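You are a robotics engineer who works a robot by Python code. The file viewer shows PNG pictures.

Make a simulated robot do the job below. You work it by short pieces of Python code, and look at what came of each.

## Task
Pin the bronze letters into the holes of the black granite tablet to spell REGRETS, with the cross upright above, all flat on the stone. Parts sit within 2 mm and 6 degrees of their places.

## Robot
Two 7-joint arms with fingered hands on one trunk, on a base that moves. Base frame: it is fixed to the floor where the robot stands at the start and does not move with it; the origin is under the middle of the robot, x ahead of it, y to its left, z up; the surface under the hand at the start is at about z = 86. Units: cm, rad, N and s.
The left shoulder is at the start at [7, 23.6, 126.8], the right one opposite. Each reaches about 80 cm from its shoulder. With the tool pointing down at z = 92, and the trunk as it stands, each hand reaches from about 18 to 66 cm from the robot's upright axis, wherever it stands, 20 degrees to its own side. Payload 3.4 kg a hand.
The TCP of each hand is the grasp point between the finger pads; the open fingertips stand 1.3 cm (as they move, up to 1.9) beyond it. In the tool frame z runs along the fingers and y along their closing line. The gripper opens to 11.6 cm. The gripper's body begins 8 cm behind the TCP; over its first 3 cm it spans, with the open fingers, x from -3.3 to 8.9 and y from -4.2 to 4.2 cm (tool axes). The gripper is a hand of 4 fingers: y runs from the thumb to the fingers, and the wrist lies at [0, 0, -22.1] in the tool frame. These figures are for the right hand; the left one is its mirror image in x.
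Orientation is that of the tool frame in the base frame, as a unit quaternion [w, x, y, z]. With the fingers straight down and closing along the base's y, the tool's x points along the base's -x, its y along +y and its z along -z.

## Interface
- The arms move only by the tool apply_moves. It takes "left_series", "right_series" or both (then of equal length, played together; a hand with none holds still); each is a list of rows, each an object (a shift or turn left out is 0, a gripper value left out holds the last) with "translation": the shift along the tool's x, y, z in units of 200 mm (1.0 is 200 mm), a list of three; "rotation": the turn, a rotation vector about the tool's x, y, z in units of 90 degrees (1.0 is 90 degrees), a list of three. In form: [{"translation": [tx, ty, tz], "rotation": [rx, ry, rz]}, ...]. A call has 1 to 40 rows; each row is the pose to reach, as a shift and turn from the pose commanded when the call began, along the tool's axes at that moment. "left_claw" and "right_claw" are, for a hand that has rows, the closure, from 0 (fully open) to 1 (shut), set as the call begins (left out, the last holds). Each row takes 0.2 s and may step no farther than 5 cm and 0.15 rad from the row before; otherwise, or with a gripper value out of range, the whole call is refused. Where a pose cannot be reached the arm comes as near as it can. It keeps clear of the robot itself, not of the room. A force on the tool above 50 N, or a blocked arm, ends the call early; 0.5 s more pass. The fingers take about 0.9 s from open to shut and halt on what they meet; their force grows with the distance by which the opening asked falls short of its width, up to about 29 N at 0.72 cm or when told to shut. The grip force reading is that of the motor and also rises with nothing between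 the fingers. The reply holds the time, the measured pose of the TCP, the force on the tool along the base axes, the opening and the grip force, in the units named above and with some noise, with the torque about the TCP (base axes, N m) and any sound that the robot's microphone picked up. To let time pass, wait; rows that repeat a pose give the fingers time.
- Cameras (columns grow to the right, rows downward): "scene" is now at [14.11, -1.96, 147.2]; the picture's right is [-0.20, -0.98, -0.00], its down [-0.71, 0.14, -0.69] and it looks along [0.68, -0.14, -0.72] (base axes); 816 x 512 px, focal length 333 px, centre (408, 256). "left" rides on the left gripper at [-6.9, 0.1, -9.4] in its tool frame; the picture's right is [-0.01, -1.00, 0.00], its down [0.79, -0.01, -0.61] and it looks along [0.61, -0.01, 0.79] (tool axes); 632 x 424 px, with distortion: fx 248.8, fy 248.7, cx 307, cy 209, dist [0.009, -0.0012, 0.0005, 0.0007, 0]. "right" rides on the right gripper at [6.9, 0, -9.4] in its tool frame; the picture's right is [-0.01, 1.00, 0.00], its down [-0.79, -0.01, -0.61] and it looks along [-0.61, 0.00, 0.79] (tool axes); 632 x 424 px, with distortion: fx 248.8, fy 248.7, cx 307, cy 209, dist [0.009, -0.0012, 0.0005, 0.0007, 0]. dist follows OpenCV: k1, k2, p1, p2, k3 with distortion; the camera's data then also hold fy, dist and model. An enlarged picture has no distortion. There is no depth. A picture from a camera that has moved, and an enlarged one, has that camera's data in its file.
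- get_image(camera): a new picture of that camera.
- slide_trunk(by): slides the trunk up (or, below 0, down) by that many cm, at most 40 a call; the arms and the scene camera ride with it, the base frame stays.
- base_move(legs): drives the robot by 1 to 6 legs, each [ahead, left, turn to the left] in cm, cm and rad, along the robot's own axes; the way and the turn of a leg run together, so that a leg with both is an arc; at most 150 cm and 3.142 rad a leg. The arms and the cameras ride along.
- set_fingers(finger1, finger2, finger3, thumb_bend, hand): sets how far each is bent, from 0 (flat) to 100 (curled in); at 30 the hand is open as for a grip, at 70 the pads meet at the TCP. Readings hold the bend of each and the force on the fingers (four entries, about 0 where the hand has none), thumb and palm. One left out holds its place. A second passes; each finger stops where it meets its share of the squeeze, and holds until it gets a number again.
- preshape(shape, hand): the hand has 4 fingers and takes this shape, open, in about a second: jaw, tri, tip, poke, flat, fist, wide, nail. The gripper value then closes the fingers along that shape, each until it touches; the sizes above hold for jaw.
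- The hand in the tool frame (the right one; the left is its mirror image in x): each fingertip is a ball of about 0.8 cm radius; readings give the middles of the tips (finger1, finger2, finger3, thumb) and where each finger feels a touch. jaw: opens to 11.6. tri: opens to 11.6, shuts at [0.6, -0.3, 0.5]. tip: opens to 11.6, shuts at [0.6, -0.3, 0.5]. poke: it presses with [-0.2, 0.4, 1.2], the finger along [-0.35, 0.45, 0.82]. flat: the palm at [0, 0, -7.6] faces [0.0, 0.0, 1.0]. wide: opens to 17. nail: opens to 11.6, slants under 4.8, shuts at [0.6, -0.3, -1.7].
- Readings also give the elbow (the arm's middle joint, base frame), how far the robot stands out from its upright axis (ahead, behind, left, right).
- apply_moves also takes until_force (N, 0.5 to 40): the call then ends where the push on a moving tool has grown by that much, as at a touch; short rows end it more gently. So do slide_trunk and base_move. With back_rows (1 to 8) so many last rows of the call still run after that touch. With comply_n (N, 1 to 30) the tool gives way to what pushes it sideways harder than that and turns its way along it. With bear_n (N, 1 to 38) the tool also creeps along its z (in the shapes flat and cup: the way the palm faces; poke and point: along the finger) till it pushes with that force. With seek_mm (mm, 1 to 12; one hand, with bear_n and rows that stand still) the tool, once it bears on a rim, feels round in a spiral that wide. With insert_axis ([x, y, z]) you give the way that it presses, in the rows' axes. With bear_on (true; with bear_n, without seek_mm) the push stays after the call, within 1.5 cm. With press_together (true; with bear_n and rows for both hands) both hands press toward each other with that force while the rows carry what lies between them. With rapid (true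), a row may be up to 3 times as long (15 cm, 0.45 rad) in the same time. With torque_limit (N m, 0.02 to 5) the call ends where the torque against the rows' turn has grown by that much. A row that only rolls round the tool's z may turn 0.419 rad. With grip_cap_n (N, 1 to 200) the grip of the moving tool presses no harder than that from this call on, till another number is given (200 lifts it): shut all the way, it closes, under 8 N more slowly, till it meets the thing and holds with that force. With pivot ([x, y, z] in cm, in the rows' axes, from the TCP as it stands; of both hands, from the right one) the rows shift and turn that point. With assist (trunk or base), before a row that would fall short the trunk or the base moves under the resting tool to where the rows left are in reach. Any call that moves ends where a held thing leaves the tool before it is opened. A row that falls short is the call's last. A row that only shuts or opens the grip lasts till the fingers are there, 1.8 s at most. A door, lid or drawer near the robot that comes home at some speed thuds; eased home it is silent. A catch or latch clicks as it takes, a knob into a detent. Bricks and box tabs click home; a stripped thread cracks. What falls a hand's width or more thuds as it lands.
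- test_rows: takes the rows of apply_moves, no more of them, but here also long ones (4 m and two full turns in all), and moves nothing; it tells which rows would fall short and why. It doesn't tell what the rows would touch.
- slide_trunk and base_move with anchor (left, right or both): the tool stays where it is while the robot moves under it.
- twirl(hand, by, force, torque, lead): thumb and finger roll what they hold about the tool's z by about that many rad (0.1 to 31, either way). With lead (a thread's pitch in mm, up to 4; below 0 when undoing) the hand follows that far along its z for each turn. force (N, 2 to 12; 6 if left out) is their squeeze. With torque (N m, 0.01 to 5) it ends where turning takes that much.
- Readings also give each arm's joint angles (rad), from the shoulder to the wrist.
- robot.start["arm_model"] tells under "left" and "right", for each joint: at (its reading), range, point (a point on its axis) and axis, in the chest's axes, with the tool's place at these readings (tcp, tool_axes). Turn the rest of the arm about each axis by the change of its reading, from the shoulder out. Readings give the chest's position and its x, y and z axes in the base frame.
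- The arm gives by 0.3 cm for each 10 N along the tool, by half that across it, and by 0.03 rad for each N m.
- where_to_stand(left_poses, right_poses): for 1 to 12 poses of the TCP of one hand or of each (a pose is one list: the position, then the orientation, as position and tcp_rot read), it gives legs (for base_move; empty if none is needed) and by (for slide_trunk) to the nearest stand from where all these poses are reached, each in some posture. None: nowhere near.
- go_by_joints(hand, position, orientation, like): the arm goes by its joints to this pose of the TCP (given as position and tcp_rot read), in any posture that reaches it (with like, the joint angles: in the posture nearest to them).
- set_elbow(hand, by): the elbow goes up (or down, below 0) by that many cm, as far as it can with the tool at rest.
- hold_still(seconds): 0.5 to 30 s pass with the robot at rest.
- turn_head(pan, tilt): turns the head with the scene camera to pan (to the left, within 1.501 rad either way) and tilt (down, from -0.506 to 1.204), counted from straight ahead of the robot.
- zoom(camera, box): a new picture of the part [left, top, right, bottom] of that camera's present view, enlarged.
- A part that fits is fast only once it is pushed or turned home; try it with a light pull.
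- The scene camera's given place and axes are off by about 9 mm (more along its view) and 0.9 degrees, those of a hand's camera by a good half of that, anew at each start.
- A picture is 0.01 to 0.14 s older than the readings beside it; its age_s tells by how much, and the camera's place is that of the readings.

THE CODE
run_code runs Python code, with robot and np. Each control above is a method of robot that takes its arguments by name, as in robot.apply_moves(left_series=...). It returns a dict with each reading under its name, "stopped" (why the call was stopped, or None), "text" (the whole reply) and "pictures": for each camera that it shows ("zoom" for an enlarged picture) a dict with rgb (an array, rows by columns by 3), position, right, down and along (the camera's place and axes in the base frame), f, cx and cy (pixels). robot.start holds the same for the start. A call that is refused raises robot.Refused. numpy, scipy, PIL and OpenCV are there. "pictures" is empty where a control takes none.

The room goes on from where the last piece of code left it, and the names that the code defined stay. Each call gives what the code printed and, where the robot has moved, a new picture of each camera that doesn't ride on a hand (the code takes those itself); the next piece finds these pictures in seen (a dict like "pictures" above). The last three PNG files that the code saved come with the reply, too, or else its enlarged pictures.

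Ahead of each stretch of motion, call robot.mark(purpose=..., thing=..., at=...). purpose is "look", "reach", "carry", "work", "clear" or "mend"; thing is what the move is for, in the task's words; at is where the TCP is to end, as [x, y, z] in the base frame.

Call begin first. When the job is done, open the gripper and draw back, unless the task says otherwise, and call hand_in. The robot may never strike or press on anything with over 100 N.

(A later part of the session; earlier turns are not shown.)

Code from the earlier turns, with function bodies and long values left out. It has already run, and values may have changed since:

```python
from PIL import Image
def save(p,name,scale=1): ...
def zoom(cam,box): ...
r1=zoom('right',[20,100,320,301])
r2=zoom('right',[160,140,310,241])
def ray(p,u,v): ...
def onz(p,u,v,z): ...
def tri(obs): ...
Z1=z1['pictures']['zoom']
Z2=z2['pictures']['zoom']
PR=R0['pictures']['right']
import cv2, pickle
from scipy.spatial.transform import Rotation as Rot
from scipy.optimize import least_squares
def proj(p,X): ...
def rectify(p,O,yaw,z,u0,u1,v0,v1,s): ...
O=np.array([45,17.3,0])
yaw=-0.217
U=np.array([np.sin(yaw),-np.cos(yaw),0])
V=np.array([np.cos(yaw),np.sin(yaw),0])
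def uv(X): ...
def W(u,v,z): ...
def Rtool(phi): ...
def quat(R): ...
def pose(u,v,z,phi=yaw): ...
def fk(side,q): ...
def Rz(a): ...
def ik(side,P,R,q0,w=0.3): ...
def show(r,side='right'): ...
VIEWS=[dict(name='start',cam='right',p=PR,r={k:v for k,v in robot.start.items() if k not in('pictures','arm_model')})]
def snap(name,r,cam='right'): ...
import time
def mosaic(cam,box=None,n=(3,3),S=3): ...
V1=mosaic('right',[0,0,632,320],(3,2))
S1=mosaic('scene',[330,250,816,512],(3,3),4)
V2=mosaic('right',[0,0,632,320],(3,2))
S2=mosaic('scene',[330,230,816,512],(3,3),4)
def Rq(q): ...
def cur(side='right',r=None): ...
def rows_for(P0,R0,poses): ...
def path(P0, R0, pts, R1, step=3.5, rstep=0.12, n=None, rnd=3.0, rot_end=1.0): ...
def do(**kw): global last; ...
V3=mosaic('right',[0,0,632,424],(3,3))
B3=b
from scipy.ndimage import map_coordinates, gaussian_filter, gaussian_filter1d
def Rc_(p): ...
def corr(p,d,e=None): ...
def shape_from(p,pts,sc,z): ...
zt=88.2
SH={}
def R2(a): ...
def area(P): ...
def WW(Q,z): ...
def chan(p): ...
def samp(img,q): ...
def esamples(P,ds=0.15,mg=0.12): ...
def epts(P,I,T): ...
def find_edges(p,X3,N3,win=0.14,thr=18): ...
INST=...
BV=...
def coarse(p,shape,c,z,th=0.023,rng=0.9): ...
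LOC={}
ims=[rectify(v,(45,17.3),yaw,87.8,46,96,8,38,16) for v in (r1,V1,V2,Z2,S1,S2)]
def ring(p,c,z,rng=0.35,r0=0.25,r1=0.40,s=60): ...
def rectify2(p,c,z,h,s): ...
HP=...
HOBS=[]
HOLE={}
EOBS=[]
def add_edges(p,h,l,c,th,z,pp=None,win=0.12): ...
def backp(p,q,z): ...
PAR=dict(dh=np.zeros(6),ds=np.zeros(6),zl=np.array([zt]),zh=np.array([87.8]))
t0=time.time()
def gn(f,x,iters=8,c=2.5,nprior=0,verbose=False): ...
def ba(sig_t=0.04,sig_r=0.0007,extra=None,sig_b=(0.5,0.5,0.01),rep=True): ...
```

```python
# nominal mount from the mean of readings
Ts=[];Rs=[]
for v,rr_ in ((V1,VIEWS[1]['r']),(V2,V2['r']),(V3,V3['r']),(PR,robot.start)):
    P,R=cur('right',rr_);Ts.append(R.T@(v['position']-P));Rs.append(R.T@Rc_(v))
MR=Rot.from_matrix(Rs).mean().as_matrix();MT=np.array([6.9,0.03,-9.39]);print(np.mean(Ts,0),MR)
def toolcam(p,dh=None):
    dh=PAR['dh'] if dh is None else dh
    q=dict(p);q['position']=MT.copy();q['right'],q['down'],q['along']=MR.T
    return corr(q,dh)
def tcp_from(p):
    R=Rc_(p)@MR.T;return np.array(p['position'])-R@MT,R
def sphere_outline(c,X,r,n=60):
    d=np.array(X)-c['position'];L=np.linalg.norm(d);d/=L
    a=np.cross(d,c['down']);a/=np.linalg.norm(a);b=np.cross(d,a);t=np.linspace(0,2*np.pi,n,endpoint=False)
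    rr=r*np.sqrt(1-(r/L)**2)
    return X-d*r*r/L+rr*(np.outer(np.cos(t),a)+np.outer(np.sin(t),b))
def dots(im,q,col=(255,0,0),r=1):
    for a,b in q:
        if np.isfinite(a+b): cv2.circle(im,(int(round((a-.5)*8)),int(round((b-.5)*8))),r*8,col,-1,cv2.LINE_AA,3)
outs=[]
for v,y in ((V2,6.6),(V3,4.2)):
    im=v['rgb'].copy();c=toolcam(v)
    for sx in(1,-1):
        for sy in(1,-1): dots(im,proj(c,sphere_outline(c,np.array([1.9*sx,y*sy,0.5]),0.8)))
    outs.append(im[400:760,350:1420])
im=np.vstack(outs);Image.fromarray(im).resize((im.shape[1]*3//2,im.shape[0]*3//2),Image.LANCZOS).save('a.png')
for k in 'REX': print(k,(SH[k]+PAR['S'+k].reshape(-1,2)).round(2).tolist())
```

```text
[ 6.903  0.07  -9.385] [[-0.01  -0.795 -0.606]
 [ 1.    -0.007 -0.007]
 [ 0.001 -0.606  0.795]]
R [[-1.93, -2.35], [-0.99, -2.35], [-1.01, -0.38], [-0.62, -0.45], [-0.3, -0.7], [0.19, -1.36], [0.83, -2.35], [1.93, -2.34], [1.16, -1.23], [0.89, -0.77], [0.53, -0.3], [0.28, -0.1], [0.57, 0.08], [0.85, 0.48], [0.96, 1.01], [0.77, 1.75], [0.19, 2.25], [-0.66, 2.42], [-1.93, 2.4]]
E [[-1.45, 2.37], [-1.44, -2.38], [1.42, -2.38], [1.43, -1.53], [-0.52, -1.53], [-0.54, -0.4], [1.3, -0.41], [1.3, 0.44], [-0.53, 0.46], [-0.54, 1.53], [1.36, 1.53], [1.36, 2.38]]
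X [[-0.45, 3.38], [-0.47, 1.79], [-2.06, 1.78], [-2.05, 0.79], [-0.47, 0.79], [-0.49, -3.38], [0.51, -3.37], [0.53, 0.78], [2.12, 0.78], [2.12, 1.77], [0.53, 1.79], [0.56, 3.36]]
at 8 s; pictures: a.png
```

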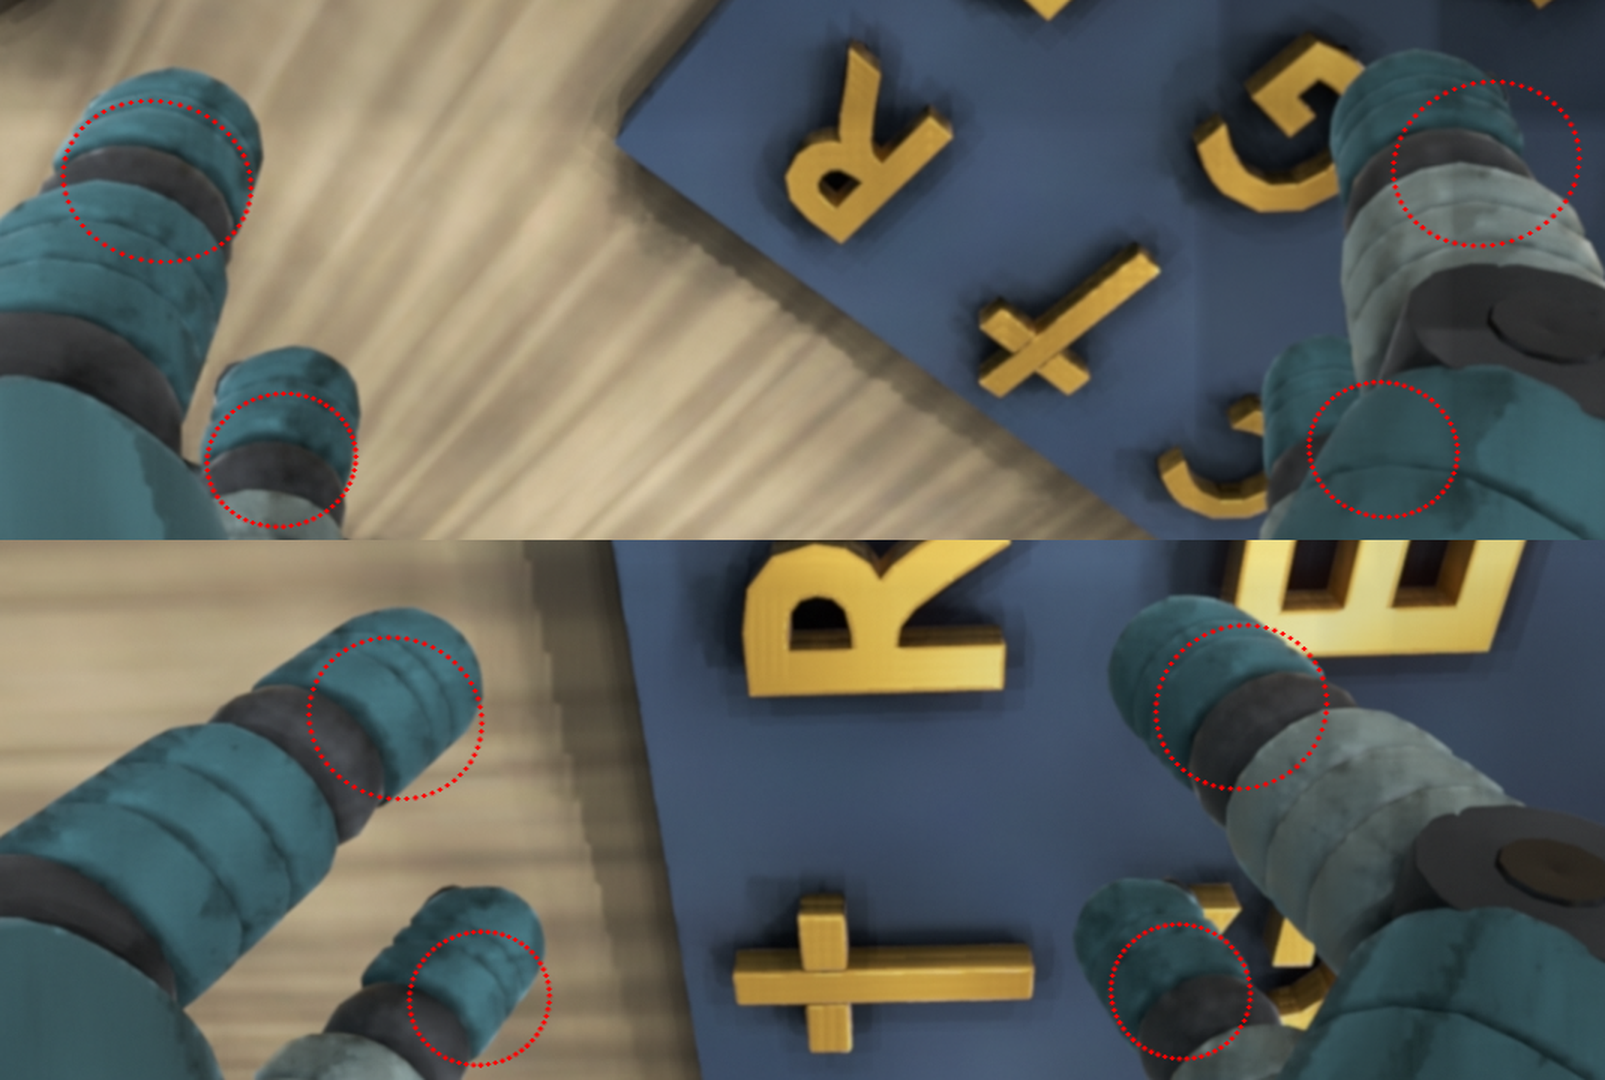

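```python
TIPO=[(V2,(1.9,-6.6),0,[(104,88),(135,73),(170,68),(205,76),(238,98),(256,125),(262,155)]),
(V2,(-1.9,-6.6),0,[(250,354),(295,346),(330,356),(352,380),(359,410)]),
(V2,(1.9,6.6),0,[(1332,140),(1336,105),(1355,78),(1385,57),(1420,49),(1460,57),(1492,80)]),
(V2,(-1.9,6.6),0,[(1264,400),(1272,368),(1293,346),(1325,336)]),
(V3,(1.9,-4.17),540,[(350,619),(400,607),(440,617),(468,642),(481,680),(478,715)]),
(V3,(-1.9,-4.17),540,[(485,886),(518,895),(538,918),(544,948)]),
(V3,(1.9,4.17),540,[(1118,722),(1108,680),(1114,640),(1138,610),(1178,595),(1220,601)]),
(V3,(-1.9,4.17),540,[(1080,965),(1075,935),(1085,903),(1108,884),(1140,879)])]
PAR['rt']=np.array([0.8])
def tipres(d):
    out=[]
    for v,(x,y),oy,pts in TIPO:
        c=toolcam(v,d['dh'])
        for a,b in pts:
            dr=ray(c,350+a/1.5,400+(b-oy)/1.5);out.append(np.linalg.norm(np.cross(np.array([x,y,0.5])-c['position'],dr))-d['rt'][0])
    return np.r_[np.array(out)/0.04,(d['rt'][0]-0.8)/0.05]
ba(extra=tipres,rep=False)
print((tipres(PAR)*0.04).round(2))
print(toolcam(V3)['position'])
```

```text
0 1559.0 0.9515
1 619.4 0.4772
2 460.1 0.0209
3 457.3 0.0018
4 457.3 0.0002

dh [0.8082, 0.2619, -1.0234, 0.0069, -0.0083, 0.0043] [0.0172, 0.0189, 0.0273, 0.0006, 0.0011, 0.0013]
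ds [-0.2733, 0.6325, -1.5929, -0.0037, -0.0105, -0.0094] [0.0919, 0.0661, 0.0973, 0.0007, 0.0015, 0.0013]
zl [89.004] [0.0724]
zh [88.1218] [0.0805]
eh0 [-0.023, -0.0304, -0.0479, -0.0002, -0.0013, -0.0001] 
eh1 [-0.0086, -0.0386, -0.0099, 0.0, 0.001, -0.0003] 
eh2 [-0.0356, -0.0296, -0.0852, -0.001, 0.0006, -0.0002] 
eh3 [0.0531, 0.1073, 0.1407, 0.0005, -0.0003, 0.0002] 
esZ1 [0.0235, 0.0303, -0.0094, 0.0001, -0.0001, 0.0004] 
esS1 [0.0057, -0.0166, -0.0168, -0.0001, 0.0001, -0.0001] 
esS2 [-0.0151, -0.0223, 0.0285, -0.0, -0.0001, -0.0003] 
IR1 [31.6002, 20.9614, 0.0163] 
IE1 [31.758, 12.2305, 0.0131] 
IX [22.2735, 20.8314, 0.0209] 
IR2 [13.1994, 3.1632, 0.012] 
IF [22.566, 3.3686, 0.0206] 
IT [3.7306, 11.8312, 0.0151] 
IE2 [3.6111, 20.5672, 0.0136] 
Ht1 [55.6513, 23.8536] 
Ht2 [63.2634, 23.966] 
Ht3 [67.6021, 24.0864] 
Ht7 [87.8346, 24.3534] 
Hb1 [58.8242, 19.6614] 
Hb2 [61.0168, 19.6939] 
Hb3 [68.2046, 19.7686] 
Hb7 [87.0925, 20.054] 
Ht4 [71.1293, 24.0774] 
Ht6 [84.2838, 24.2625] 
Hb5 [76.4988, 19.9129] 
Hb6 [82.3887, 19.9915] 
Hc1 [72.0172, 31.5381] 
Hc2 [72.0775, 26.9553] 
base [0.0733, -0.0241, -0.0009] [0.0657, 0.0609, 0.0006]
rt [0.8006] 
[ 0.03 -0.01 -0.01 -0.02 -0.03 -0.02 -0.01  0.08  0.05  0.04  0.01 -0.02  0.01  0.01 -0.01 -0.01 -0.02 -0.02  0.01 -0.02 -0.    0.02  0.02 -0.01 -0.04 -0.02
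 -0.01 -0.01  0.03  0.02  0.03  0.01 -0.03  0.07 -0.01 -0.   -0.01 -0.03 -0.04 -0.04 -0.03  0.02  0.03  0.01  0.  ]
[  7.304   0.843 -10.362]
at 8 s; pictures: none, as the robot has not moved
```

```python
def commit():
    for k in SH:
        if 'S'+k in PAR: SH[k]=SH[k]+PAR['S'+k].reshape(-1,2);PAR['S'+k][:]=0
commit()
def hc(p): return corr(p,PAR['dh'])
cB=corr(B3,PAR['dh'],PAR['eh3'])
for t,b in (((931,213),(877,173)),((1065,210),(995,168)),((438,238),(393,196)),((743,239),(686,197))):
    X=onz(cB,t[0]/2,t[1]/2,PAR['zl'][0]);zs=np.linspace(87,89,201)
    e=[np.linalg.norm(proj(cB,[X[0],X[1],z])[0]-np.array(b)/2) for z in zs];print('bottom z',zs[np.argmin(e)],min(e))
def dense(P,ds=0.01):
    out=[]
    for i in range(len(P)):
        a,b=P[i],P[(i+1)%len(P)];n=max(2,int(np.linalg.norm(b-a)/ds));out.append(a+np.outer(np.arange(n)/n,b-a))
    return np.vstack(out)
def contacts(D,dx,psi,r=0.8):
    Q=D@R2(psi)   # coordinates in the hand's frame (hand turned by psi, ccw)
    out=[]
    for lx in(dx-1.9,dx+1.9):
        m=np.abs(Q[:,0]-lx)<r
        if not m.any(): return None
        h=np.sqrt(r*r-(Q[m,0]-lx)**2)
        for sg in(1,-1):
            k=np.argmax(sg*Q[m,1]+h);out.append((sg*(sg*Q[m,1]+h)[k],np.degrees(np.arcsin((lx-Q[m,0][k])/r))))
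    return np.array(out)   # left top, left bottom, right top, right bottom: ball centre y, normal angle
def search(k,rng=50):
    D=dense(SH[k]);res=[]
    for psi in np.radians(np.arange(-rng,rng+1,2)):
        best=None
        for dx in np.arange(-1.2,1.21,0.05):
            cs=[contacts(D,dx+e,psi) for e in(-0.08,0,0.08)]
            if any(c is None for c in cs): continue
            q=max(np.abs(c[:,1]).max() for c in cs)
            if best is None or q<best[0]: best=(q,np.degrees(psi),dx,cs[1])
        if best: res.append(best)
    res.sort(key=lambda x:x[0])
    for b in res[:6]: print(k,round(b[0]),'psi',round(b[1]),'dx',round(b[2],2),'y',b[3][:,0].round(2),'ang',b[3][:,1].round(0))
for k in 'RET': search(k)
```

```text
bottom z 88.21 0.34818909608662324
bottom z 88.08 2.00788184304302
bottom z 88.11 1.9127013126203336
bottom z 88.1 2.176542773162149
R 28 psi -28 dx 1.1 y [ 2.86 -3.74 -0.37 -1.96] ang [  6. -15.  27.  28.]
R 29 psi -26 dx 0.9 y [ 2.88 -3.69 -0.37 -2.12] ang [-13. -22.  29.  26.]
R 30 psi -30 dx 1.15 y [ 2.81 -3.75 -0.28 -1.86] ang [ 11. -19.  26.  30.]
R 32 psi -24 dx 1.05 y [ 2.92 -3.72 -0.56 -2.12] ang [-8. -3. 31. 24.]
R 32 psi -32 dx 1.2 y [ 2.76 -3.74 -0.19 -1.76] ang [  9. -23.  23.  32.]
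R 33 psi -22 dx 0.95 y [ 2.91 -3.69 -0.61 -2.23] ang [-11.  -3.  33.  22.]
E 46 psi -44 dx -1.0 y [ 1.6  -0.23  1.97 -3.45] ang [-44. -46.  20.  21.]
E 46 psi 46 dx 1.2 y [ 2.44 -3.46  1.35 -0.01] ang [-44.   1.  46.  44.]
E 46 psi -46 dx 0.7 y [ 3.29 -1.96  0.58 -1.87] ang [-33. -44.  40.  46.]
E 46 psi 44 dx 0.6 y [ 1.88 -3.15  1.99 -0.49] ang [-46. -44.  44.  36.]
E 48 psi -42 dx -1.0 y [ 1.65 -0.14  1.97 -3.43] ang [-42. -48.  17.  29.]
E 48 psi 48 dx 0.9 y [ 2.12 -3.42  1.63 -0.38] ang [-42. -14.  48.  42.]
T 1 psi 0 dx 0.0 y [3.15 0.71 3.16 0.7 ] ang [-0.  0. -0. -1.]
T 2 psi -2 dx -0.05 y [3.08 0.65 3.22 0.77] ang [-2.  2. -2.  2.]
T 2 psi 2 dx 0.05 y [3.22 0.78 3.09 0.64] ang [ 2. -2.  2. -2.]
T 4 psi -4 dx -0.1 y [3.02 0.58 3.29 0.83] ang [-4.  4. -2.  3.]
T 4 psi 4 dx 0.15 y [3.28 0.84 3.02 0.56] ang [ 4. -4.  4. -4.]
T 6 psi -6 dx -0.2 y [2.95 0.5  3.35 0.89] ang [-6.  3. -3.  5.]
at 8 s; pictures: none, as the robot has not moved
```

```python
def search2(k,angs):
    D=dense(SH[k])
    for psi in np.radians(angs):
        best=None
        for dx in np.arange(-1.3,1.31,0.025):
            cs=[contacts(D,dx+e,psi) for e in(-0.06,0,0.06)]
            if any(c is None for c in cs): continue
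            c=cs[1]
            if min(c[0,0],c[2,0])-max(c[1,0],c[3,0])<2.2: continue
            q=max(np.abs(c[:,1]).max() for c in cs)
            if best is None or q<best[0]: best=(q,np.degrees(psi),dx,cs[1])
        b=best
        if b: print(k,round(b[0]),'psi',round(b[1]),'dx',round(b[2],2),'y',b[3][:,0].round(2),'ang',b[3][:,1].round(0))
search2('R',list(range(-12,34,3))+[80,85,90,95,100]);search2('E',[-6,-3,0,3,6,90])
```

```text
R 44 psi -12 dx 0.17 y [ 2.91 -3.42 -0.51 -2.77] ang [-13. -25.  43.  12.]
R 47 psi -9 dx 0.15 y [ 2.97 -3.38 -0.62 -2.85] ang [-10. -16.  46.   9.]
R 50 psi -6 dx 0.12 y [ 3.03 -3.32 -0.74 -2.94] ang [-6. -8. 50.  6.]
R 52 psi -3 dx 0.07 y [ 3.11 -3.24 -0.83 -3.04] ang [-3. -2. 52.  3.]
R 51 psi 0 dx -0.58 y [ 2.98 -2.92  2.32 -3.14] ang [-43. -44.  44.   1.]
R 53 psi 3 dx -0.48 y [ 3.05 -2.96  2.27 -3.22] ang [-46. -25.  45.  -3.]
R 56 psi 6 dx -0.35 y [ 3.13 -2.92  2.18 -3.32] ang [-47.  -7.  49.  -6.]
R 58 psi 9 dx -0.25 y [ 3.17 -2.84  2.11 -3.4 ] ang [-51. -10.  51.   8.]
R 65 psi 12 dx -0.13 y [ 3.23 -2.78  2.   -3.39] ang [-53. -12.  56.  28.]
R 68 psi 15 dx -0.03 y [ 3.23 -2.74  1.91 -3.25] ang [-59. -15.  59.  51.]
R 72 psi 18 dx -0.43 y [ 1.66 -2.55  2.6  -3.52] ang [-72. -18.  49.  27.]
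R 69 psi 21 dx -1.03 y [-0.02 -2.24  3.04 -3.66] ang [-69. -21.  32.  -6.]
R 66 psi 24 dx -0.73 y [ 0.8  -2.27  2.89 -3.62] ang [-66. -24.  35.  27.]
R 63 psi 27 dx -0.63 y [ 1.04 -2.24  2.86 -3.46] ang [-63. -27.  38.  51.]
R 60 psi 30 dx -0.0 y [ 2.16 -2.33  2.36 -0.18] ang [-60.  10.  50.  48.]
R 57 psi 33 dx -0.0 y [ 2.08 -2.2   2.39 -0.26] ang [-57.  15.  44.  45.]
R 25 psi 80 dx -0.18 y [ 2.4  -3.09  3.07 -1.39] ang [-10.  -8. -10.  25.]
R 20 psi 85 dx -0.13 y [ 2.55 -2.91  2.89 -1.47] ang [-5. 10. -5. 20.]
R 15 psi 90 dx -0.53 y [ 2.72 -2.72  2.73 -1.69] ang [-6. -6.  0. 15.]
R 17 psi 95 dx -0.43 y [ 2.9  -2.49  2.61 -1.76] ang [-12.  12.   5.  10.]
R 25 psi 100 dx -0.13 y [ 3.1  -2.09  2.45 -1.84] ang [-4. 25. 10. 13.]
E 84 psi -6 dx -0.13 y [ 2.93 -2.15  2.94 -3.  ] ang [-25. -84.  57.   9.]
E 61 psi -3 dx -0.05 y [ 2.99 -2.92  2.95 -3.03] ang [-28. -53.  50.  23.]
E 46 psi 0 dx -0.05 y [ 2.99 -2.98  3.   -3.04] ang [-39. -40.  38.  33.]
E 56 psi 3 dx -0.03 y [ 2.96 -3.    2.99 -2.99] ang [-49. -27.  29.  47.]
E 82 psi 6 dx -0.03 y [ 2.82 -2.97  2.97 -2.87] ang [-66. -18.  20.  63.]
E 1 psi 90 dx -0.18 y [ 2.24 -2.22  2.25 -2.16] ang [-0. -1. -0. -0.]
at 8 s; pictures: none, as the robot has not moved
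```

```python
def pose_now():
    g=robot.get_image(camera='right')['pictures']['right'];return tcp_from(g)
def grasp_pose(c,th,psi,dx,yc,z):
    a=th+psi;q=np.array(c)+R2(a)@np.array([dx,yc]);return W(q[0],q[1],z),Rtool(yaw+a)
def go(pts,R1,claw=None,step=3.5,n=None,rot_end=1.0,rnd=3.0,test=True,**kw):
    P0,R0=pose_now();rows=rows_for(P0,R0,path(P0,R0,pts,R1,step=step,n=n,rot_end=rot_end,rnd=rnd))
    if test:
        t=robot.test_rows(right_series=rows)['text']
        if not t.startswith('every row is in reach'): raise RuntimeError(t)
    if claw is not None: kw['right_claw']=float(claw)
    r=do(right_series=rows,**kw)
    P,R=pose_now();print('   cam-tcp uv',uv(P).round(3),'err',(uv(P)-uv(pts[-1])).round(3),'rot err',Rot.from_matrix(R@R1.T).as_rotvec(degrees=True).round(2))
    return r
def clawfor(w): return 1-w/11.5
GR=dict(R=(np.radians(88),-0.35,0.27))
print(contacts(dense(SH['R']),-0.35,np.radians(88)))
Pg,Rg=grasp_pose(PAR['IR1'][:2],PAR['IR1'][2],*GR['R'],92.4)
robot.mark(purpose='reach',thing='bronze letter R',at=[float(x) for x in Pg-[0,0,3]])
r=go([Pg],Rg,claw=clawfor(5.6))
V4=mosaic('right',[0,0,632,424],(3,3));save(V4,'a.png',0.7)
```

```text
[[ 2.644 -2.408]
 [-2.802  1.2  ]
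 [ 2.782 -1.923]
 [-1.607 16.6  ]]
t 11.6 stop None | pos [58.54, -17.61, 92.45] uv [31.18 20.74 92.45] q [0.0, 0.993, -0.119, -0.001] F [0.1, 0.0, -0.1] M [-0.02, -0.02, -0.01] w 5.51 gf 0.0
   tips [[1.87, 3.54, 0.51], [-1.9, 3.64, 0.49], [-1.9, -3.52, 0.45], [1.9, -3.57, 0.5]] ff [0.0, 0.0, 0.1, 0.1, 0.0, 0.0] bend [51.0, 51.0, 51.0, 52.0] j [0.503, 1.274, -0.524, 2.065, -1.801, 1.691, -0.157] elb [43.78, -44.26, 111.85]
   extra {"right joints allow a turn about the tool's z of": [3.316, -2.793]}
   cam-tcp uv [31.26  20.61  92.648] err [-0.063 -0.006  0.248] rot err [-0.1   0.18 -0.27]
at 12 s; pictures: scene, a.png
```

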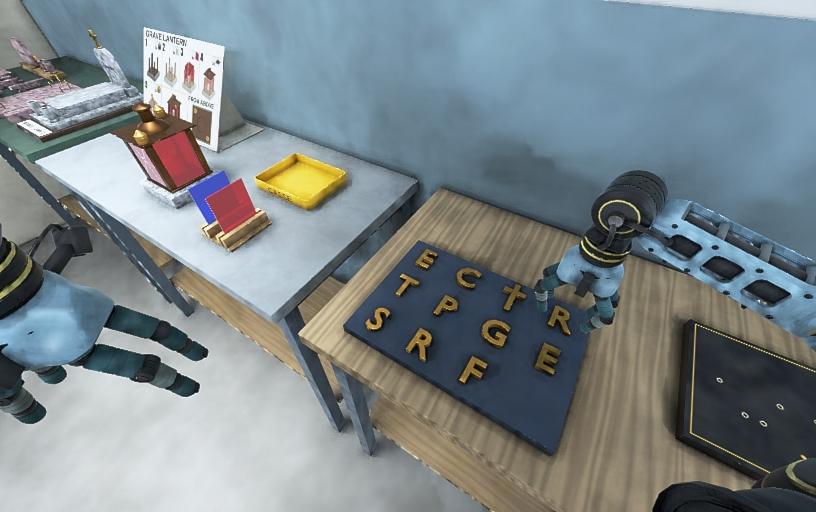

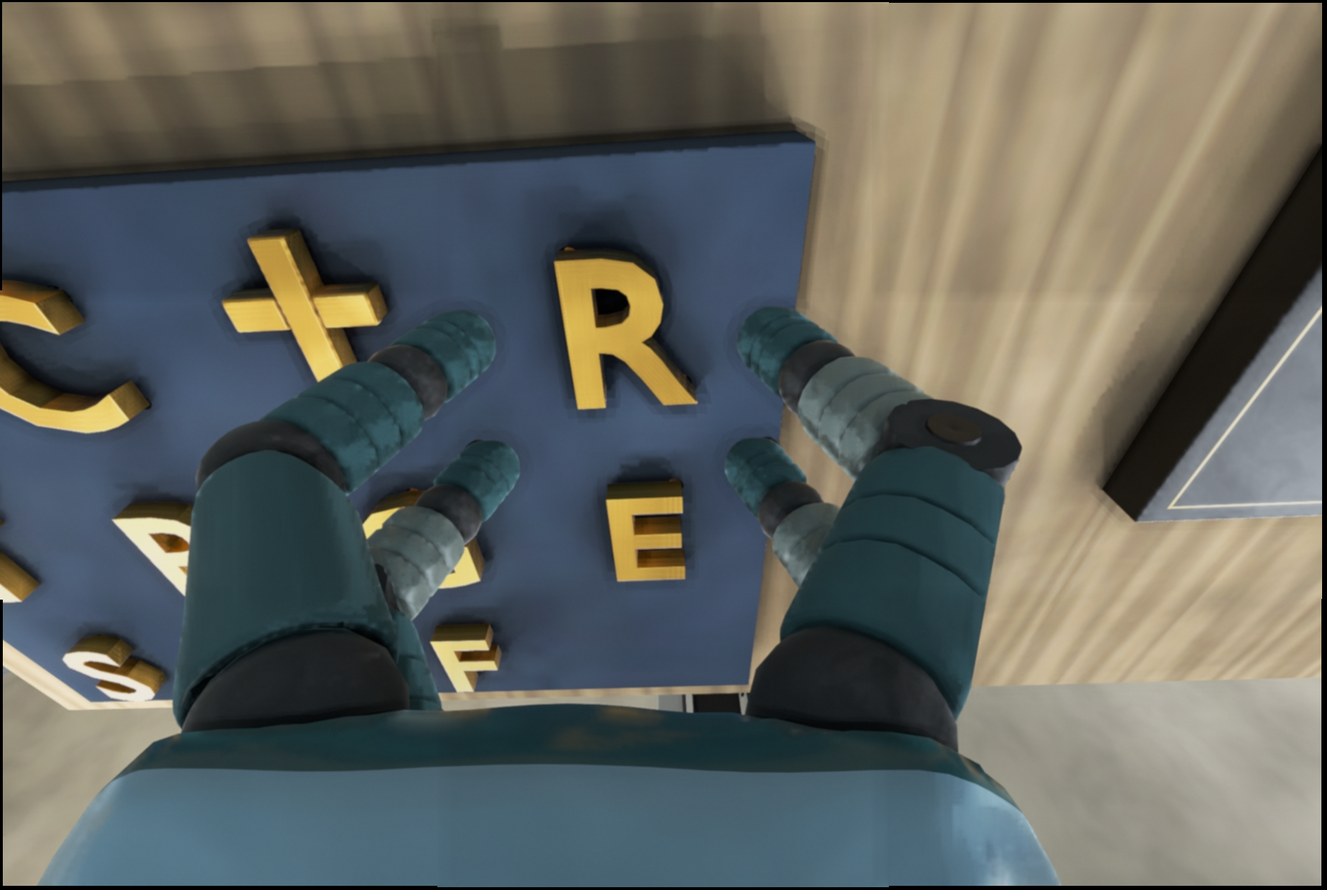

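```python
def zoom_at(X,half=53,cam='right'):
    g=robot.get_image(camera=cam)['pictures'][cam]
    q=proj(hc(g) if cam=='right' else corr(g,PAR['ds']),X)[0]
    Wd,Ht=(632,424) if cam!='scene' else (816,512)
    hw=half;hh=half*Ht/Wd
    x=np.clip(q[0],hw,Wd-hw);y=np.clip(q[1],hh,Ht-hh)
    return zoom(cam,[int(x-hw),int(y-hh),int(x+hw),int(y+hh)])
ZL=lambda: float(PAR['zl'][0])
def add_letter(p,h,l,rng=0.4):
    pp=hc(p);chan(p);pp['_g']=p['_g']
    s_,c=coarse(pp,INST[l][0],PAR['I'+l][:2],ZL(),th=PAR['I'+l][2],rng=rng)
    add_edges(p,h,l,c,PAR['I'+l][2],ZL(),pp=pp,win=0.08);print(h,l,round(s_),(c-PAR['I'+l][:2]).round(2),len(EOBS[-1][3]))
A4=zoom_at(W(*PAR['IR1'][:2],89),70);save(A4,'a.png',2)
add_letter(A4,'h4','R1')
for l in('E1','X','F'): add_letter(V4,'h4',l)
ba(sig_t=0.09,sig_r=0.001,extra=tipres);commit()
print(toolcam(V3)['position'])
```

```text
h4 R1 90 [-0.08  0.08] 107
h4 E1 90 [-0.06  0.  ] 138
h4 X 62 [-0.14  0.14] 77
h4 F 84 [-0.1  -0.04] 111
0 1046.9 0.1506
1 448.7 0.0113
2 447.7 0.0005
3 447.7 0.0
h0 R2 0.017 | h0 F 0.018 | h0 T 0.033 | h0 E2 0.040 | h1 R1 0.012 | h1 E1 0.009 | h1 X 0.014 | h1 R2 0.013 | h1 F 0.010 | h2 R1 0.009 | h2 E1 0.007 | h2 X 0.013 | h2 R2 0.012 | h2 F 0.006 | h3 E2 0.020 | h3 R1 0.009 | h3 E1 0.010 | h3 X 0.016 | sZ1 R1 0.015 | sZ1 E1 0.016 | sZ1 X 0.019 | sZ1 R2 0.014 | sZ1 F 0.014 | sZ1 T 0.016 | sZ1 E2 0.022 | sS1 R1 0.009 | sS1 E1 0.008 | sS1 X 0.014 | sS1 R2 0.011 | sS1 F 0.008 | sS1 T 0.011 | sS1 E2 0.011 | sS2 R1 0.010 | sS2 E1 0.008 | sS2 X 0.014 | sS2 R2 0.011 | sS2 F 0.008 | sS2 T 0.010 | sS2 E2 0.011 | h4 R1 0.010 | h4 E1 0.007 | h4 X 0.012 | h4 F 0.021 | 
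dh [0.8051, 0.2604, -1.0227, 0.0066, -0.0077, 0.0038] [0.018, 0.0189, 0.0273, 0.0006, 0.0012, 0.0013]
ds [-0.1518, 0.6028, -1.5408, -0.0036, -0.0116, -0.0095] [0.1224, 0.0886, 0.135, 0.0008, 0.0016, 0.0014]
zl [89.077] [0.0875]
zh [88.1983] [0.0953]
eh0 [-0.0129, -0.0384, -0.0736, -0.0, -0.0017, -0.0003] 
eh1 [0.0382, -0.0506, -0.0157, 0.0003, 0.0009, -0.0005] 
eh2 [0.0029, -0.0319, -0.0764, -0.0008, 0.0003, -0.0005] 
eh3 [0.0788, 0.1183, 0.1956, -0.0, -0.0005, -0.0002] 
esZ1 [0.0175, 0.0384, -0.0138, 0.0001, 0.0001, 0.0004] 
esS1 [0.0007, -0.024, -0.0187, -0.0, 0.0, -0.0001] 
esS2 [-0.0199, -0.024, 0.044, 0.0, -0.0002, -0.0002] 
IR1 [31.5928, 20.9866, 0.0183] 
IE1 [31.7587, 12.2719, 0.014] 
IX [22.2834, 20.8593, 0.0214] 
IR2 [13.2329, 3.2156, 0.0143] 
IF [22.5892, 3.4232, 0.0217] 
IT [3.7727, 11.8623, 0.0157] 
IE2 [3.6459, 20.5867, 0.0143] 
Ht1 [55.5904, 23.8776] 
Ht2 [63.1832, 23.9905] 
Ht3 [67.5109, 24.1115] 
Ht7 [87.6871, 24.3814] 
Hb1 [58.7582, 19.6943] 
Hb2 [60.9452, 19.7273] 
Hb3 [68.1143, 19.8029] 
Hb7 [86.9483, 20.0908] 
Ht4 [71.0278, 24.1033] 
Ht6 [84.1458, 24.2906] 
Hb5 [76.3871, 19.9499] 
Hb6 [82.26, 20.0297] 
Hc1 [71.9051, 31.5453] 
Hc2 [71.9694, 26.974] 
base [0.1428, -0.0015, -0.0009] [0.1047, 0.0944, 0.0008]
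rt [0.7994] 
eh4 [-0.1054, 0.0123, -0.0414, -0.0002, -0.0006, 0.001] 
[  7.305   0.84  -10.36 ]
at 12 s; pictures: a.png
```

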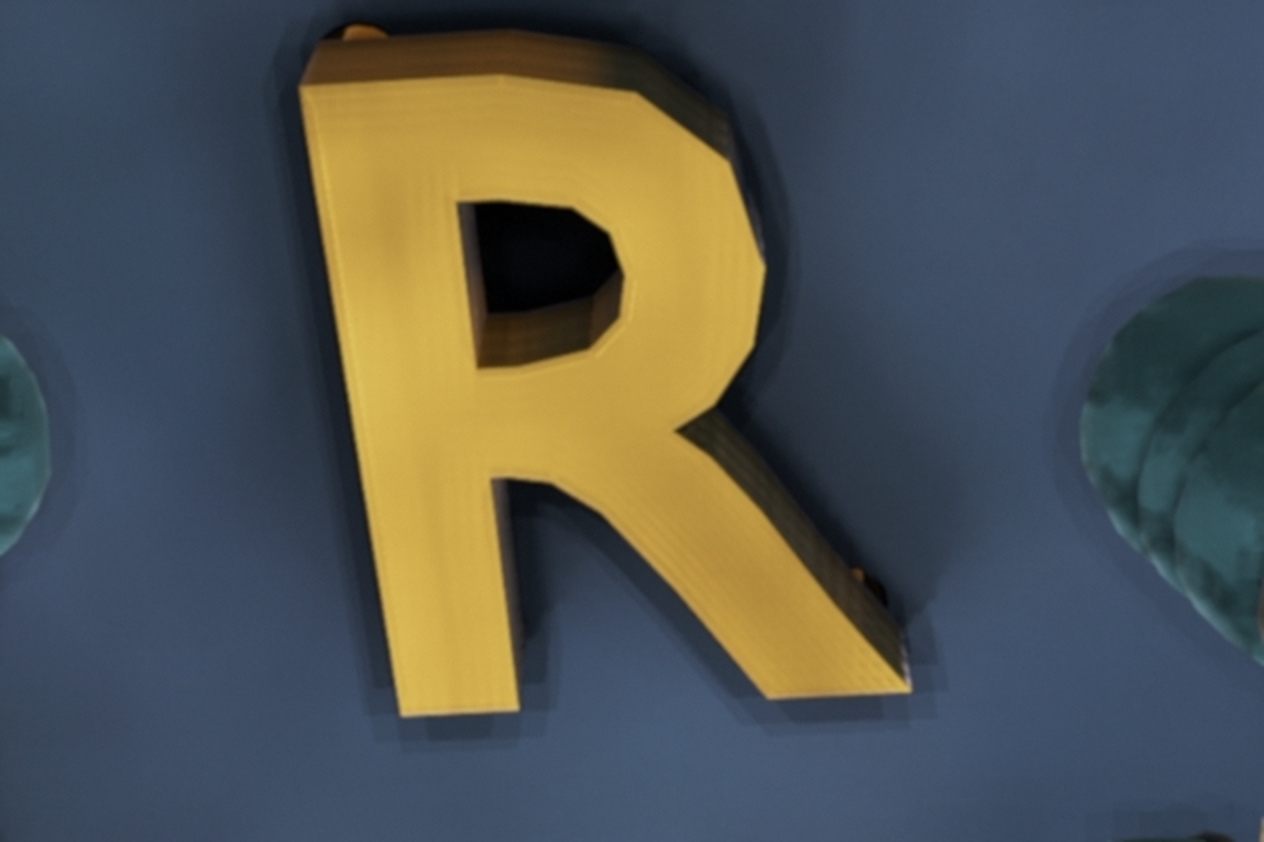

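```python
def true_tcp(p,e):
    return tcp_from(corr(p,np.zeros(6),e))
Pn,Rn=true_tcp(V4,PAR['eh4']);print(uv(Pn))
def descend(Pn,Rn,Pg,Rg,zs,**kw):
    poses=[(np.array([Pg[0],Pg[1],z]),Rg) for z in zs]
    return do(right_series=rows_for(Pn,Rn,poses),**kw)
Pg,Rg=grasp_pose(PAR['IR1'][:2],PAR['IR1'][2],*GR['R'],89.5)
zs=[92.2,91.7,91.2,90.7,90.3,90.0]+list(np.arange(89.85,89.05,-0.08))
r=descend(Pn,Rn,Pg,Rg,zs,until_force=2.5);print(uv(Pg));print(r['text'][:300])
V5=mosaic('right',[150,60,480,300],(2,2),4);save(V5,'a.png');print(uv(tcp_from(V5)[0]))
```

```text
[31.278 20.51  92.602]
t 15.3 stop stopped in row 16 (right hand): the force on the tool changed by as much as was asked; the commanded pose now lies on the row's line, as far along as the tool got | pos [58.61, -17.58, 89.44] uv [31.13 20.8  89.44] q [0.0, 0.993, -0.115, 0.002] F [-0.9, -1.0, -0.5] M [0.01, 0.02, 0.01] w 5.63 gf 0.0
   tips [[1.87, 3.54, 0.51], [-1.9, 3.64, 0.49], [-1.9, -3.52, 0.45], [1.93, -3.75, 0.38]] ff [0.0, 0.0, 0.0, 0.1, 0.1, 0.1] bend [51.0, 51.0, 51.0, 50.0] j [0.45, 1.264, -0.56, 2.04, -1.862, 1.611, -0.18] elb [43.75, -44.63, 111.09]
   extra {"right joints allow a turn about the tool's z of": [3.316, -2.793], 'stopped in row 16 (right hand)': "the force on the tool changed by as much as was asked; the commanded pose now lies on the row's line, as far along as the tool got"}
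[31.317 20.641 89.5  ]
time: 15.3
left_position: [20.57, 27.2, 108.5]
left_tcp_rot: [-0.002, -0.271, 0.963, 0.0]
left_contact_force: [0.3, -0.6, -0.2]
left_moment: [-0.03, 0.02, 0.0]
left_grip_width: 11.57
left_gripper_force: 0.0
left_shape: jaw
left_bend: [30.0, 30.0, 30.0, 30.0]
left_finger forces: [0.1, 0.0, 0.0, 0.0, 
[31.171 20.91  89.451]
at 15 s; pictures: scene, a.png
```

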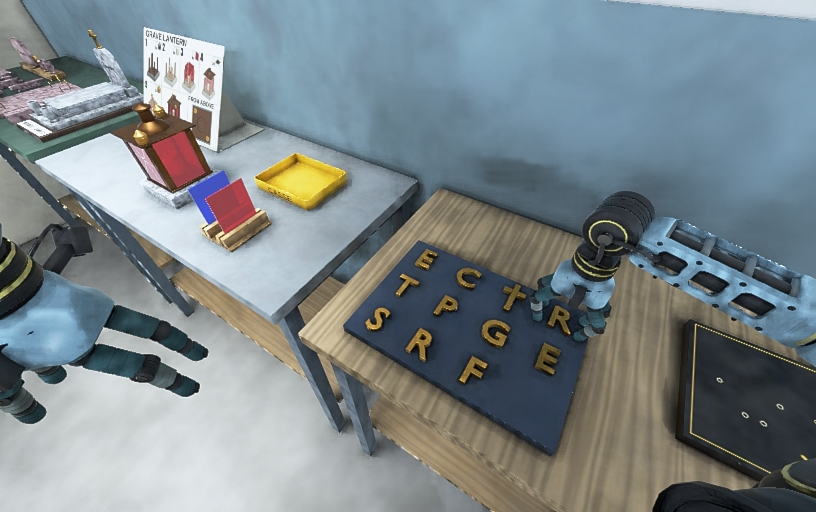

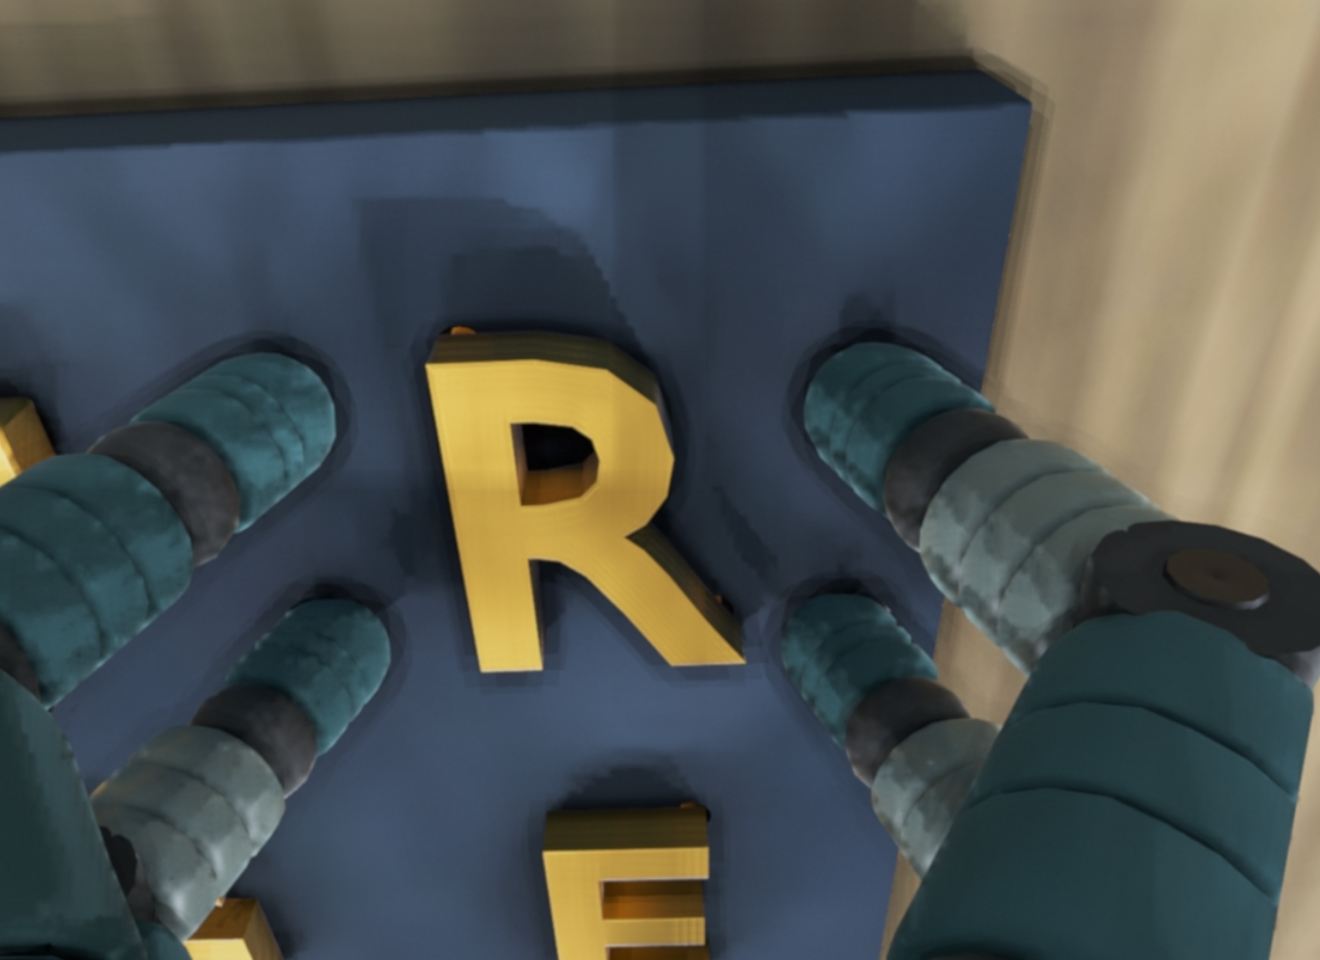

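```python
def edge_obs(p,pp,shape,c,th,z,win=0.08):
    P=SH[shape];I,T=esamples(P,ds=0.1);X,N=epts(P@R2(th).T,I,T)
    X3=WW(X+c,z);N3=N[:,:1]*U+N[:,1:]*V;chan(p);pp['_g']=p['_g']
    q,ok=find_edges(pp,X3,N3,win)
    fc=np.einsum('ij,ij->i',N3,pp['position']-X3)
    return I[ok],T[ok],q[ok],np.where(fc<0,1,.35)[ok]
def locate(views,letters=(),holes=(),e0=None,sig=(0.12,0.0012),rng=0.45):
    # views: pictures taken at one pose; returns the pose correction e
    e=np.zeros(6) if e0 is None else e0.copy()
    for it in range(2):
        EO=[];HO=[]
        for p in views:
            pp=corr(p,PAR['dh'],e);chan(p);pp['_g']=p['_g']
            for l in letters:
                c=PAR['I'+l][:2];th=PAR['I'+l][2];q=proj(pp,WW(c,ZL()))[0]
                if not(-50<q[0]<p['rgb'].shape[1]+50 and -50<q[1]<p['rgb'].shape[0]+50): continue
                if it==0: s_,c=coarse(pp,INST[l][0],c,ZL(),th=th,rng=rng)
                o=edge_obs(p,pp,INST[l][0],c,th,ZL())
                if len(o[0])>15: EO.append((p,l)+o)
            for k in holes:
                q=proj(pp,WW(PAR['H'+k],PAR['zh'][0]))[0]
                if not(20<q[0]<p['rgb'].shape[1]-20 and 20<q[1]<p['rgb'].shape[0]-20): continue
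                c,sc=ring(pp,PAR['H'+k],PAR['zh'][0],rng=rng if it==0 else 0.15)
                if sc>0.8: HO.append((p,k,proj(pp,WW(c,PAR['zh'][0]))[0]))
        def f(x):
            res=[]
            for p,l,I,T,q,w in EO:
                X,N=epts(SH[INST[l][0]]@R2(PAR['I'+l][2]).T+PAR['I'+l][:2],I,T)
                res.append(np.einsum('ij,ij->i',backp(corr(p,PAR['dh'],x),q,ZL())-X,N)*w/0.04)
            for p,k,q in HO: res.append((backp(corr(p,PAR['dh'],x),q,PAR['zh'][0])[0]-PAR['H'+k])/0.015)
            return np.concatenate(res+[x/np.r_[[sig[0]]*3,[sig[1]]*3]])
        e,sd=gn(f,e,nprior=6)
    rs=f(e)[:-6]
    P,R=true_tcp(views[0],e)
    print('locate',[(o[1],len(o[2])) for o in EO],[o[1] for o in HO],'e',e.round(4),'rms',np.sqrt(np.mean(rs**2)).round(2) if len(rs) else None,'tcp',uv(P).round(3),'sd',sd[:3].round(3))
    return e,P,R,HO
e5,P5,R5,_=locate([V5],['R1','E1'])
print(Rot.from_matrix(R5@Rg.T).as_rotvec(degrees=True))
```

```text
locate [('R1', 157), ('E1', 131)] [] e [-0.15  -0.049  0.092 -0.     0.    -0.   ] rms 0.13 tcp [31.252 20.772 89.544] sd [0.016 0.016 0.025]
[-0.004 -0.238  0.239]
at 15 s; pictures: none, as the robot has not moved
```

```python
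STILL=dict(translation=[0,0,0],rotation=[0,0,0])
r=do(right_series=[STILL],right_claw=1.0,grip_cap_n=20)
print([l for l in r['text'].split('\n') if not l.startswith('left')])
V6=mosaic('right',[200,80,412,222],(2,2),6);save(V6,'a.png')
```

```text
t 17.0 stop None | pos [58.6, -17.58, 89.43] uv [31.13 20.79 89.43] q [0.0, 0.993, -0.115, 0.003] F [0.4, 1.2, -0.1] M [-0.03, 0.02, 0.04] w 2.96 gf 18.5
   tips [[1.9, 1.81, 0.44], [-1.89, 2.89, 0.52], [-1.9, -2.4, 0.36], [1.91, -2.16, 0.42]] ff [1.1, 2.3, 1.9, 0.0, 2.6, 0.0] bend [63.0, 56.0, 60.0, 60.0] j [0.452, 1.264, -0.562, 2.04, -1.862, 1.613, -0.18] elb [43.63, -44.47, 110.96]
   extra {'left_mean force': [0.01, -0.06, 0.15], 'right_mean force': [0.07, -0.16, 1.53], 'right_touch': [[1.67, 1.16, 0.53], [-2.21, 2.49, 0.78], [-1.86, -1.63, 0.48], [1.78, -1.54, 0.45]], "right joints allow a turn about the tool's z of": [3.316, -2.793]}
['time: 17.0', 'right_position: [58.6, -17.58, 89.43]', 'right_tcp_rot: [0.0, 0.993, -0.115, 0.003]', 'right_contact_force: [0.4, 1.2, -0.1]', 'right_mean force: [0.07, -0.16, 1.53]', 'right_moment: [-0.03, 0.02, 0.04]', 'right_grip_width: 2.96', 'right_gripper_force: 18.5', 'right_shape: tri', 'right_bend: [63.0, 56.0, 60.0, 60.0]', 'right_finger forces: [1.1, 2.3, 1.9, 0.0, 2.6, 0.0]', 'right_fingertips: [[1.9, 1.81, 0.44], [-1.89, 2.89, 0.52], [-1.9, -2.4, 0.36], [1.91, -2.16, 0.42]]', 'right_touch: [[1.67, 1.16, 0.53], [-2.21, 2.49, 0.78], [-1.86, -1.63, 0.48], [1.78, -1.54, 0.45]]', 'right_joint angles: [0.452, 1.264, -0.562, 2.04, -1.862, 1.613, -0.18]', 'right_elbow: [43.63, -44.47, 110.96]', "right joints allow a turn about the tool's z of: [3.316, -2.793]", 'trunk travel left (down, up): [-69.4, 24.6]', 'robot x, y, heading: [6.43, -9.62, 0.548]', 'stands out: [47.5, 26.3, 55.8, 56.5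]', 'chest position: [6.89, -9.4, 118.73]', 'chest axes: [[0.8537, 0.5207, -0.0015], [-0.5207, 0.8537, 0.0003], [0.0015, 0.0006, 1.0]]', 'head pan, tilt: [-0.199, 0.801]']
at 17 s; pictures: scene, a.png
```

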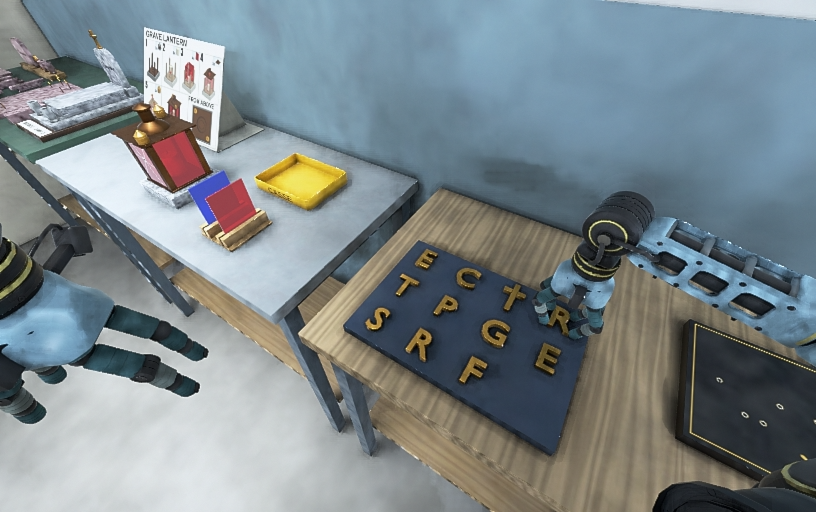

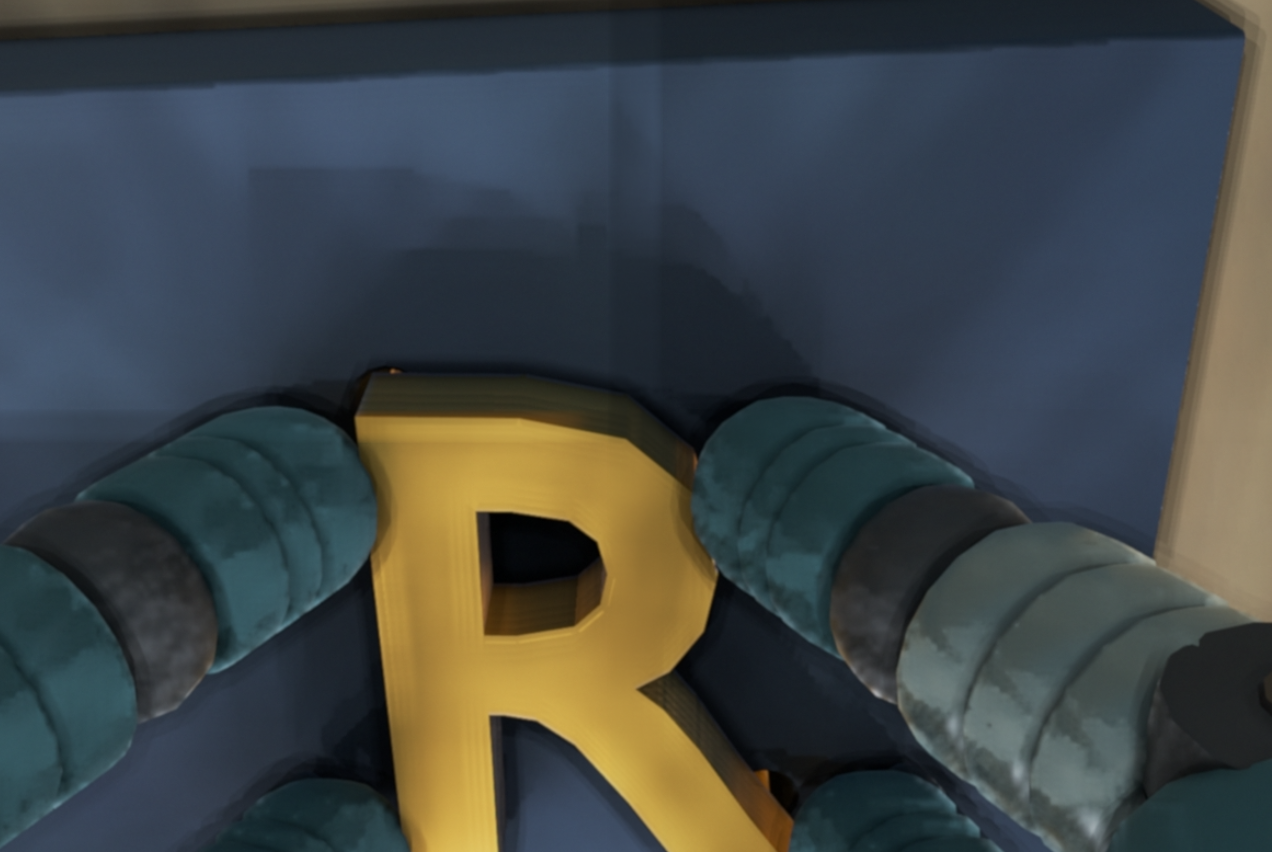

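```python
def up(zs,**kw):
    return do(right_series=[dict(translation=[0,0,-z/20],rotation=[0,0,0]) for z in zs],**kw)
robot.mark(purpose='carry',thing='bronze letter R',at=[float(x) for x in W(57.2,21.8,89.5)])
r=up([0.15,0.35,0.55])
V7=mosaic('right',[200,110,412,252],(2,2),6);save(V7,'a.png')
save(zoom_at(W(31.6,21,89),68,'scene'),'b.png',1.5)
```

```text
t 17.9 stop None | pos [58.86, -17.7, 89.77] uv [31.2  21.07 89.77] q [-0.002, 0.994, -0.112, 0.004] F [5.1, 2.8, -1.5] M [0.04, -0.12, 0.23] w 2.37 gf 20.0
   tips [[1.88, 1.23, 0.23], [-1.93, 1.97, 0.3], [-1.9, -1.41, 0.24], [1.87, -1.37, 0.21]] ff [14.9, 17.6, 22.5, 0.0, 18.0, 0.1] bend [68.0, 62.0, 67.0, 63.0] j [0.456, 1.272, -0.553, 2.047, -1.854, 1.614, -0.185] elb [43.9, -44.4, 111.33]
   extra {'right_touch': [[1.37, 1.17, 1.02], [-2.14, 2.17, 1.02], [-2.05, -1.53, 1.1], [1.72, -1.36, 1.13]], "right joints allow a turn about the tool's z of": [3.316, -2.793]}
at 18 s; pictures: scene, a.png, b.png
```

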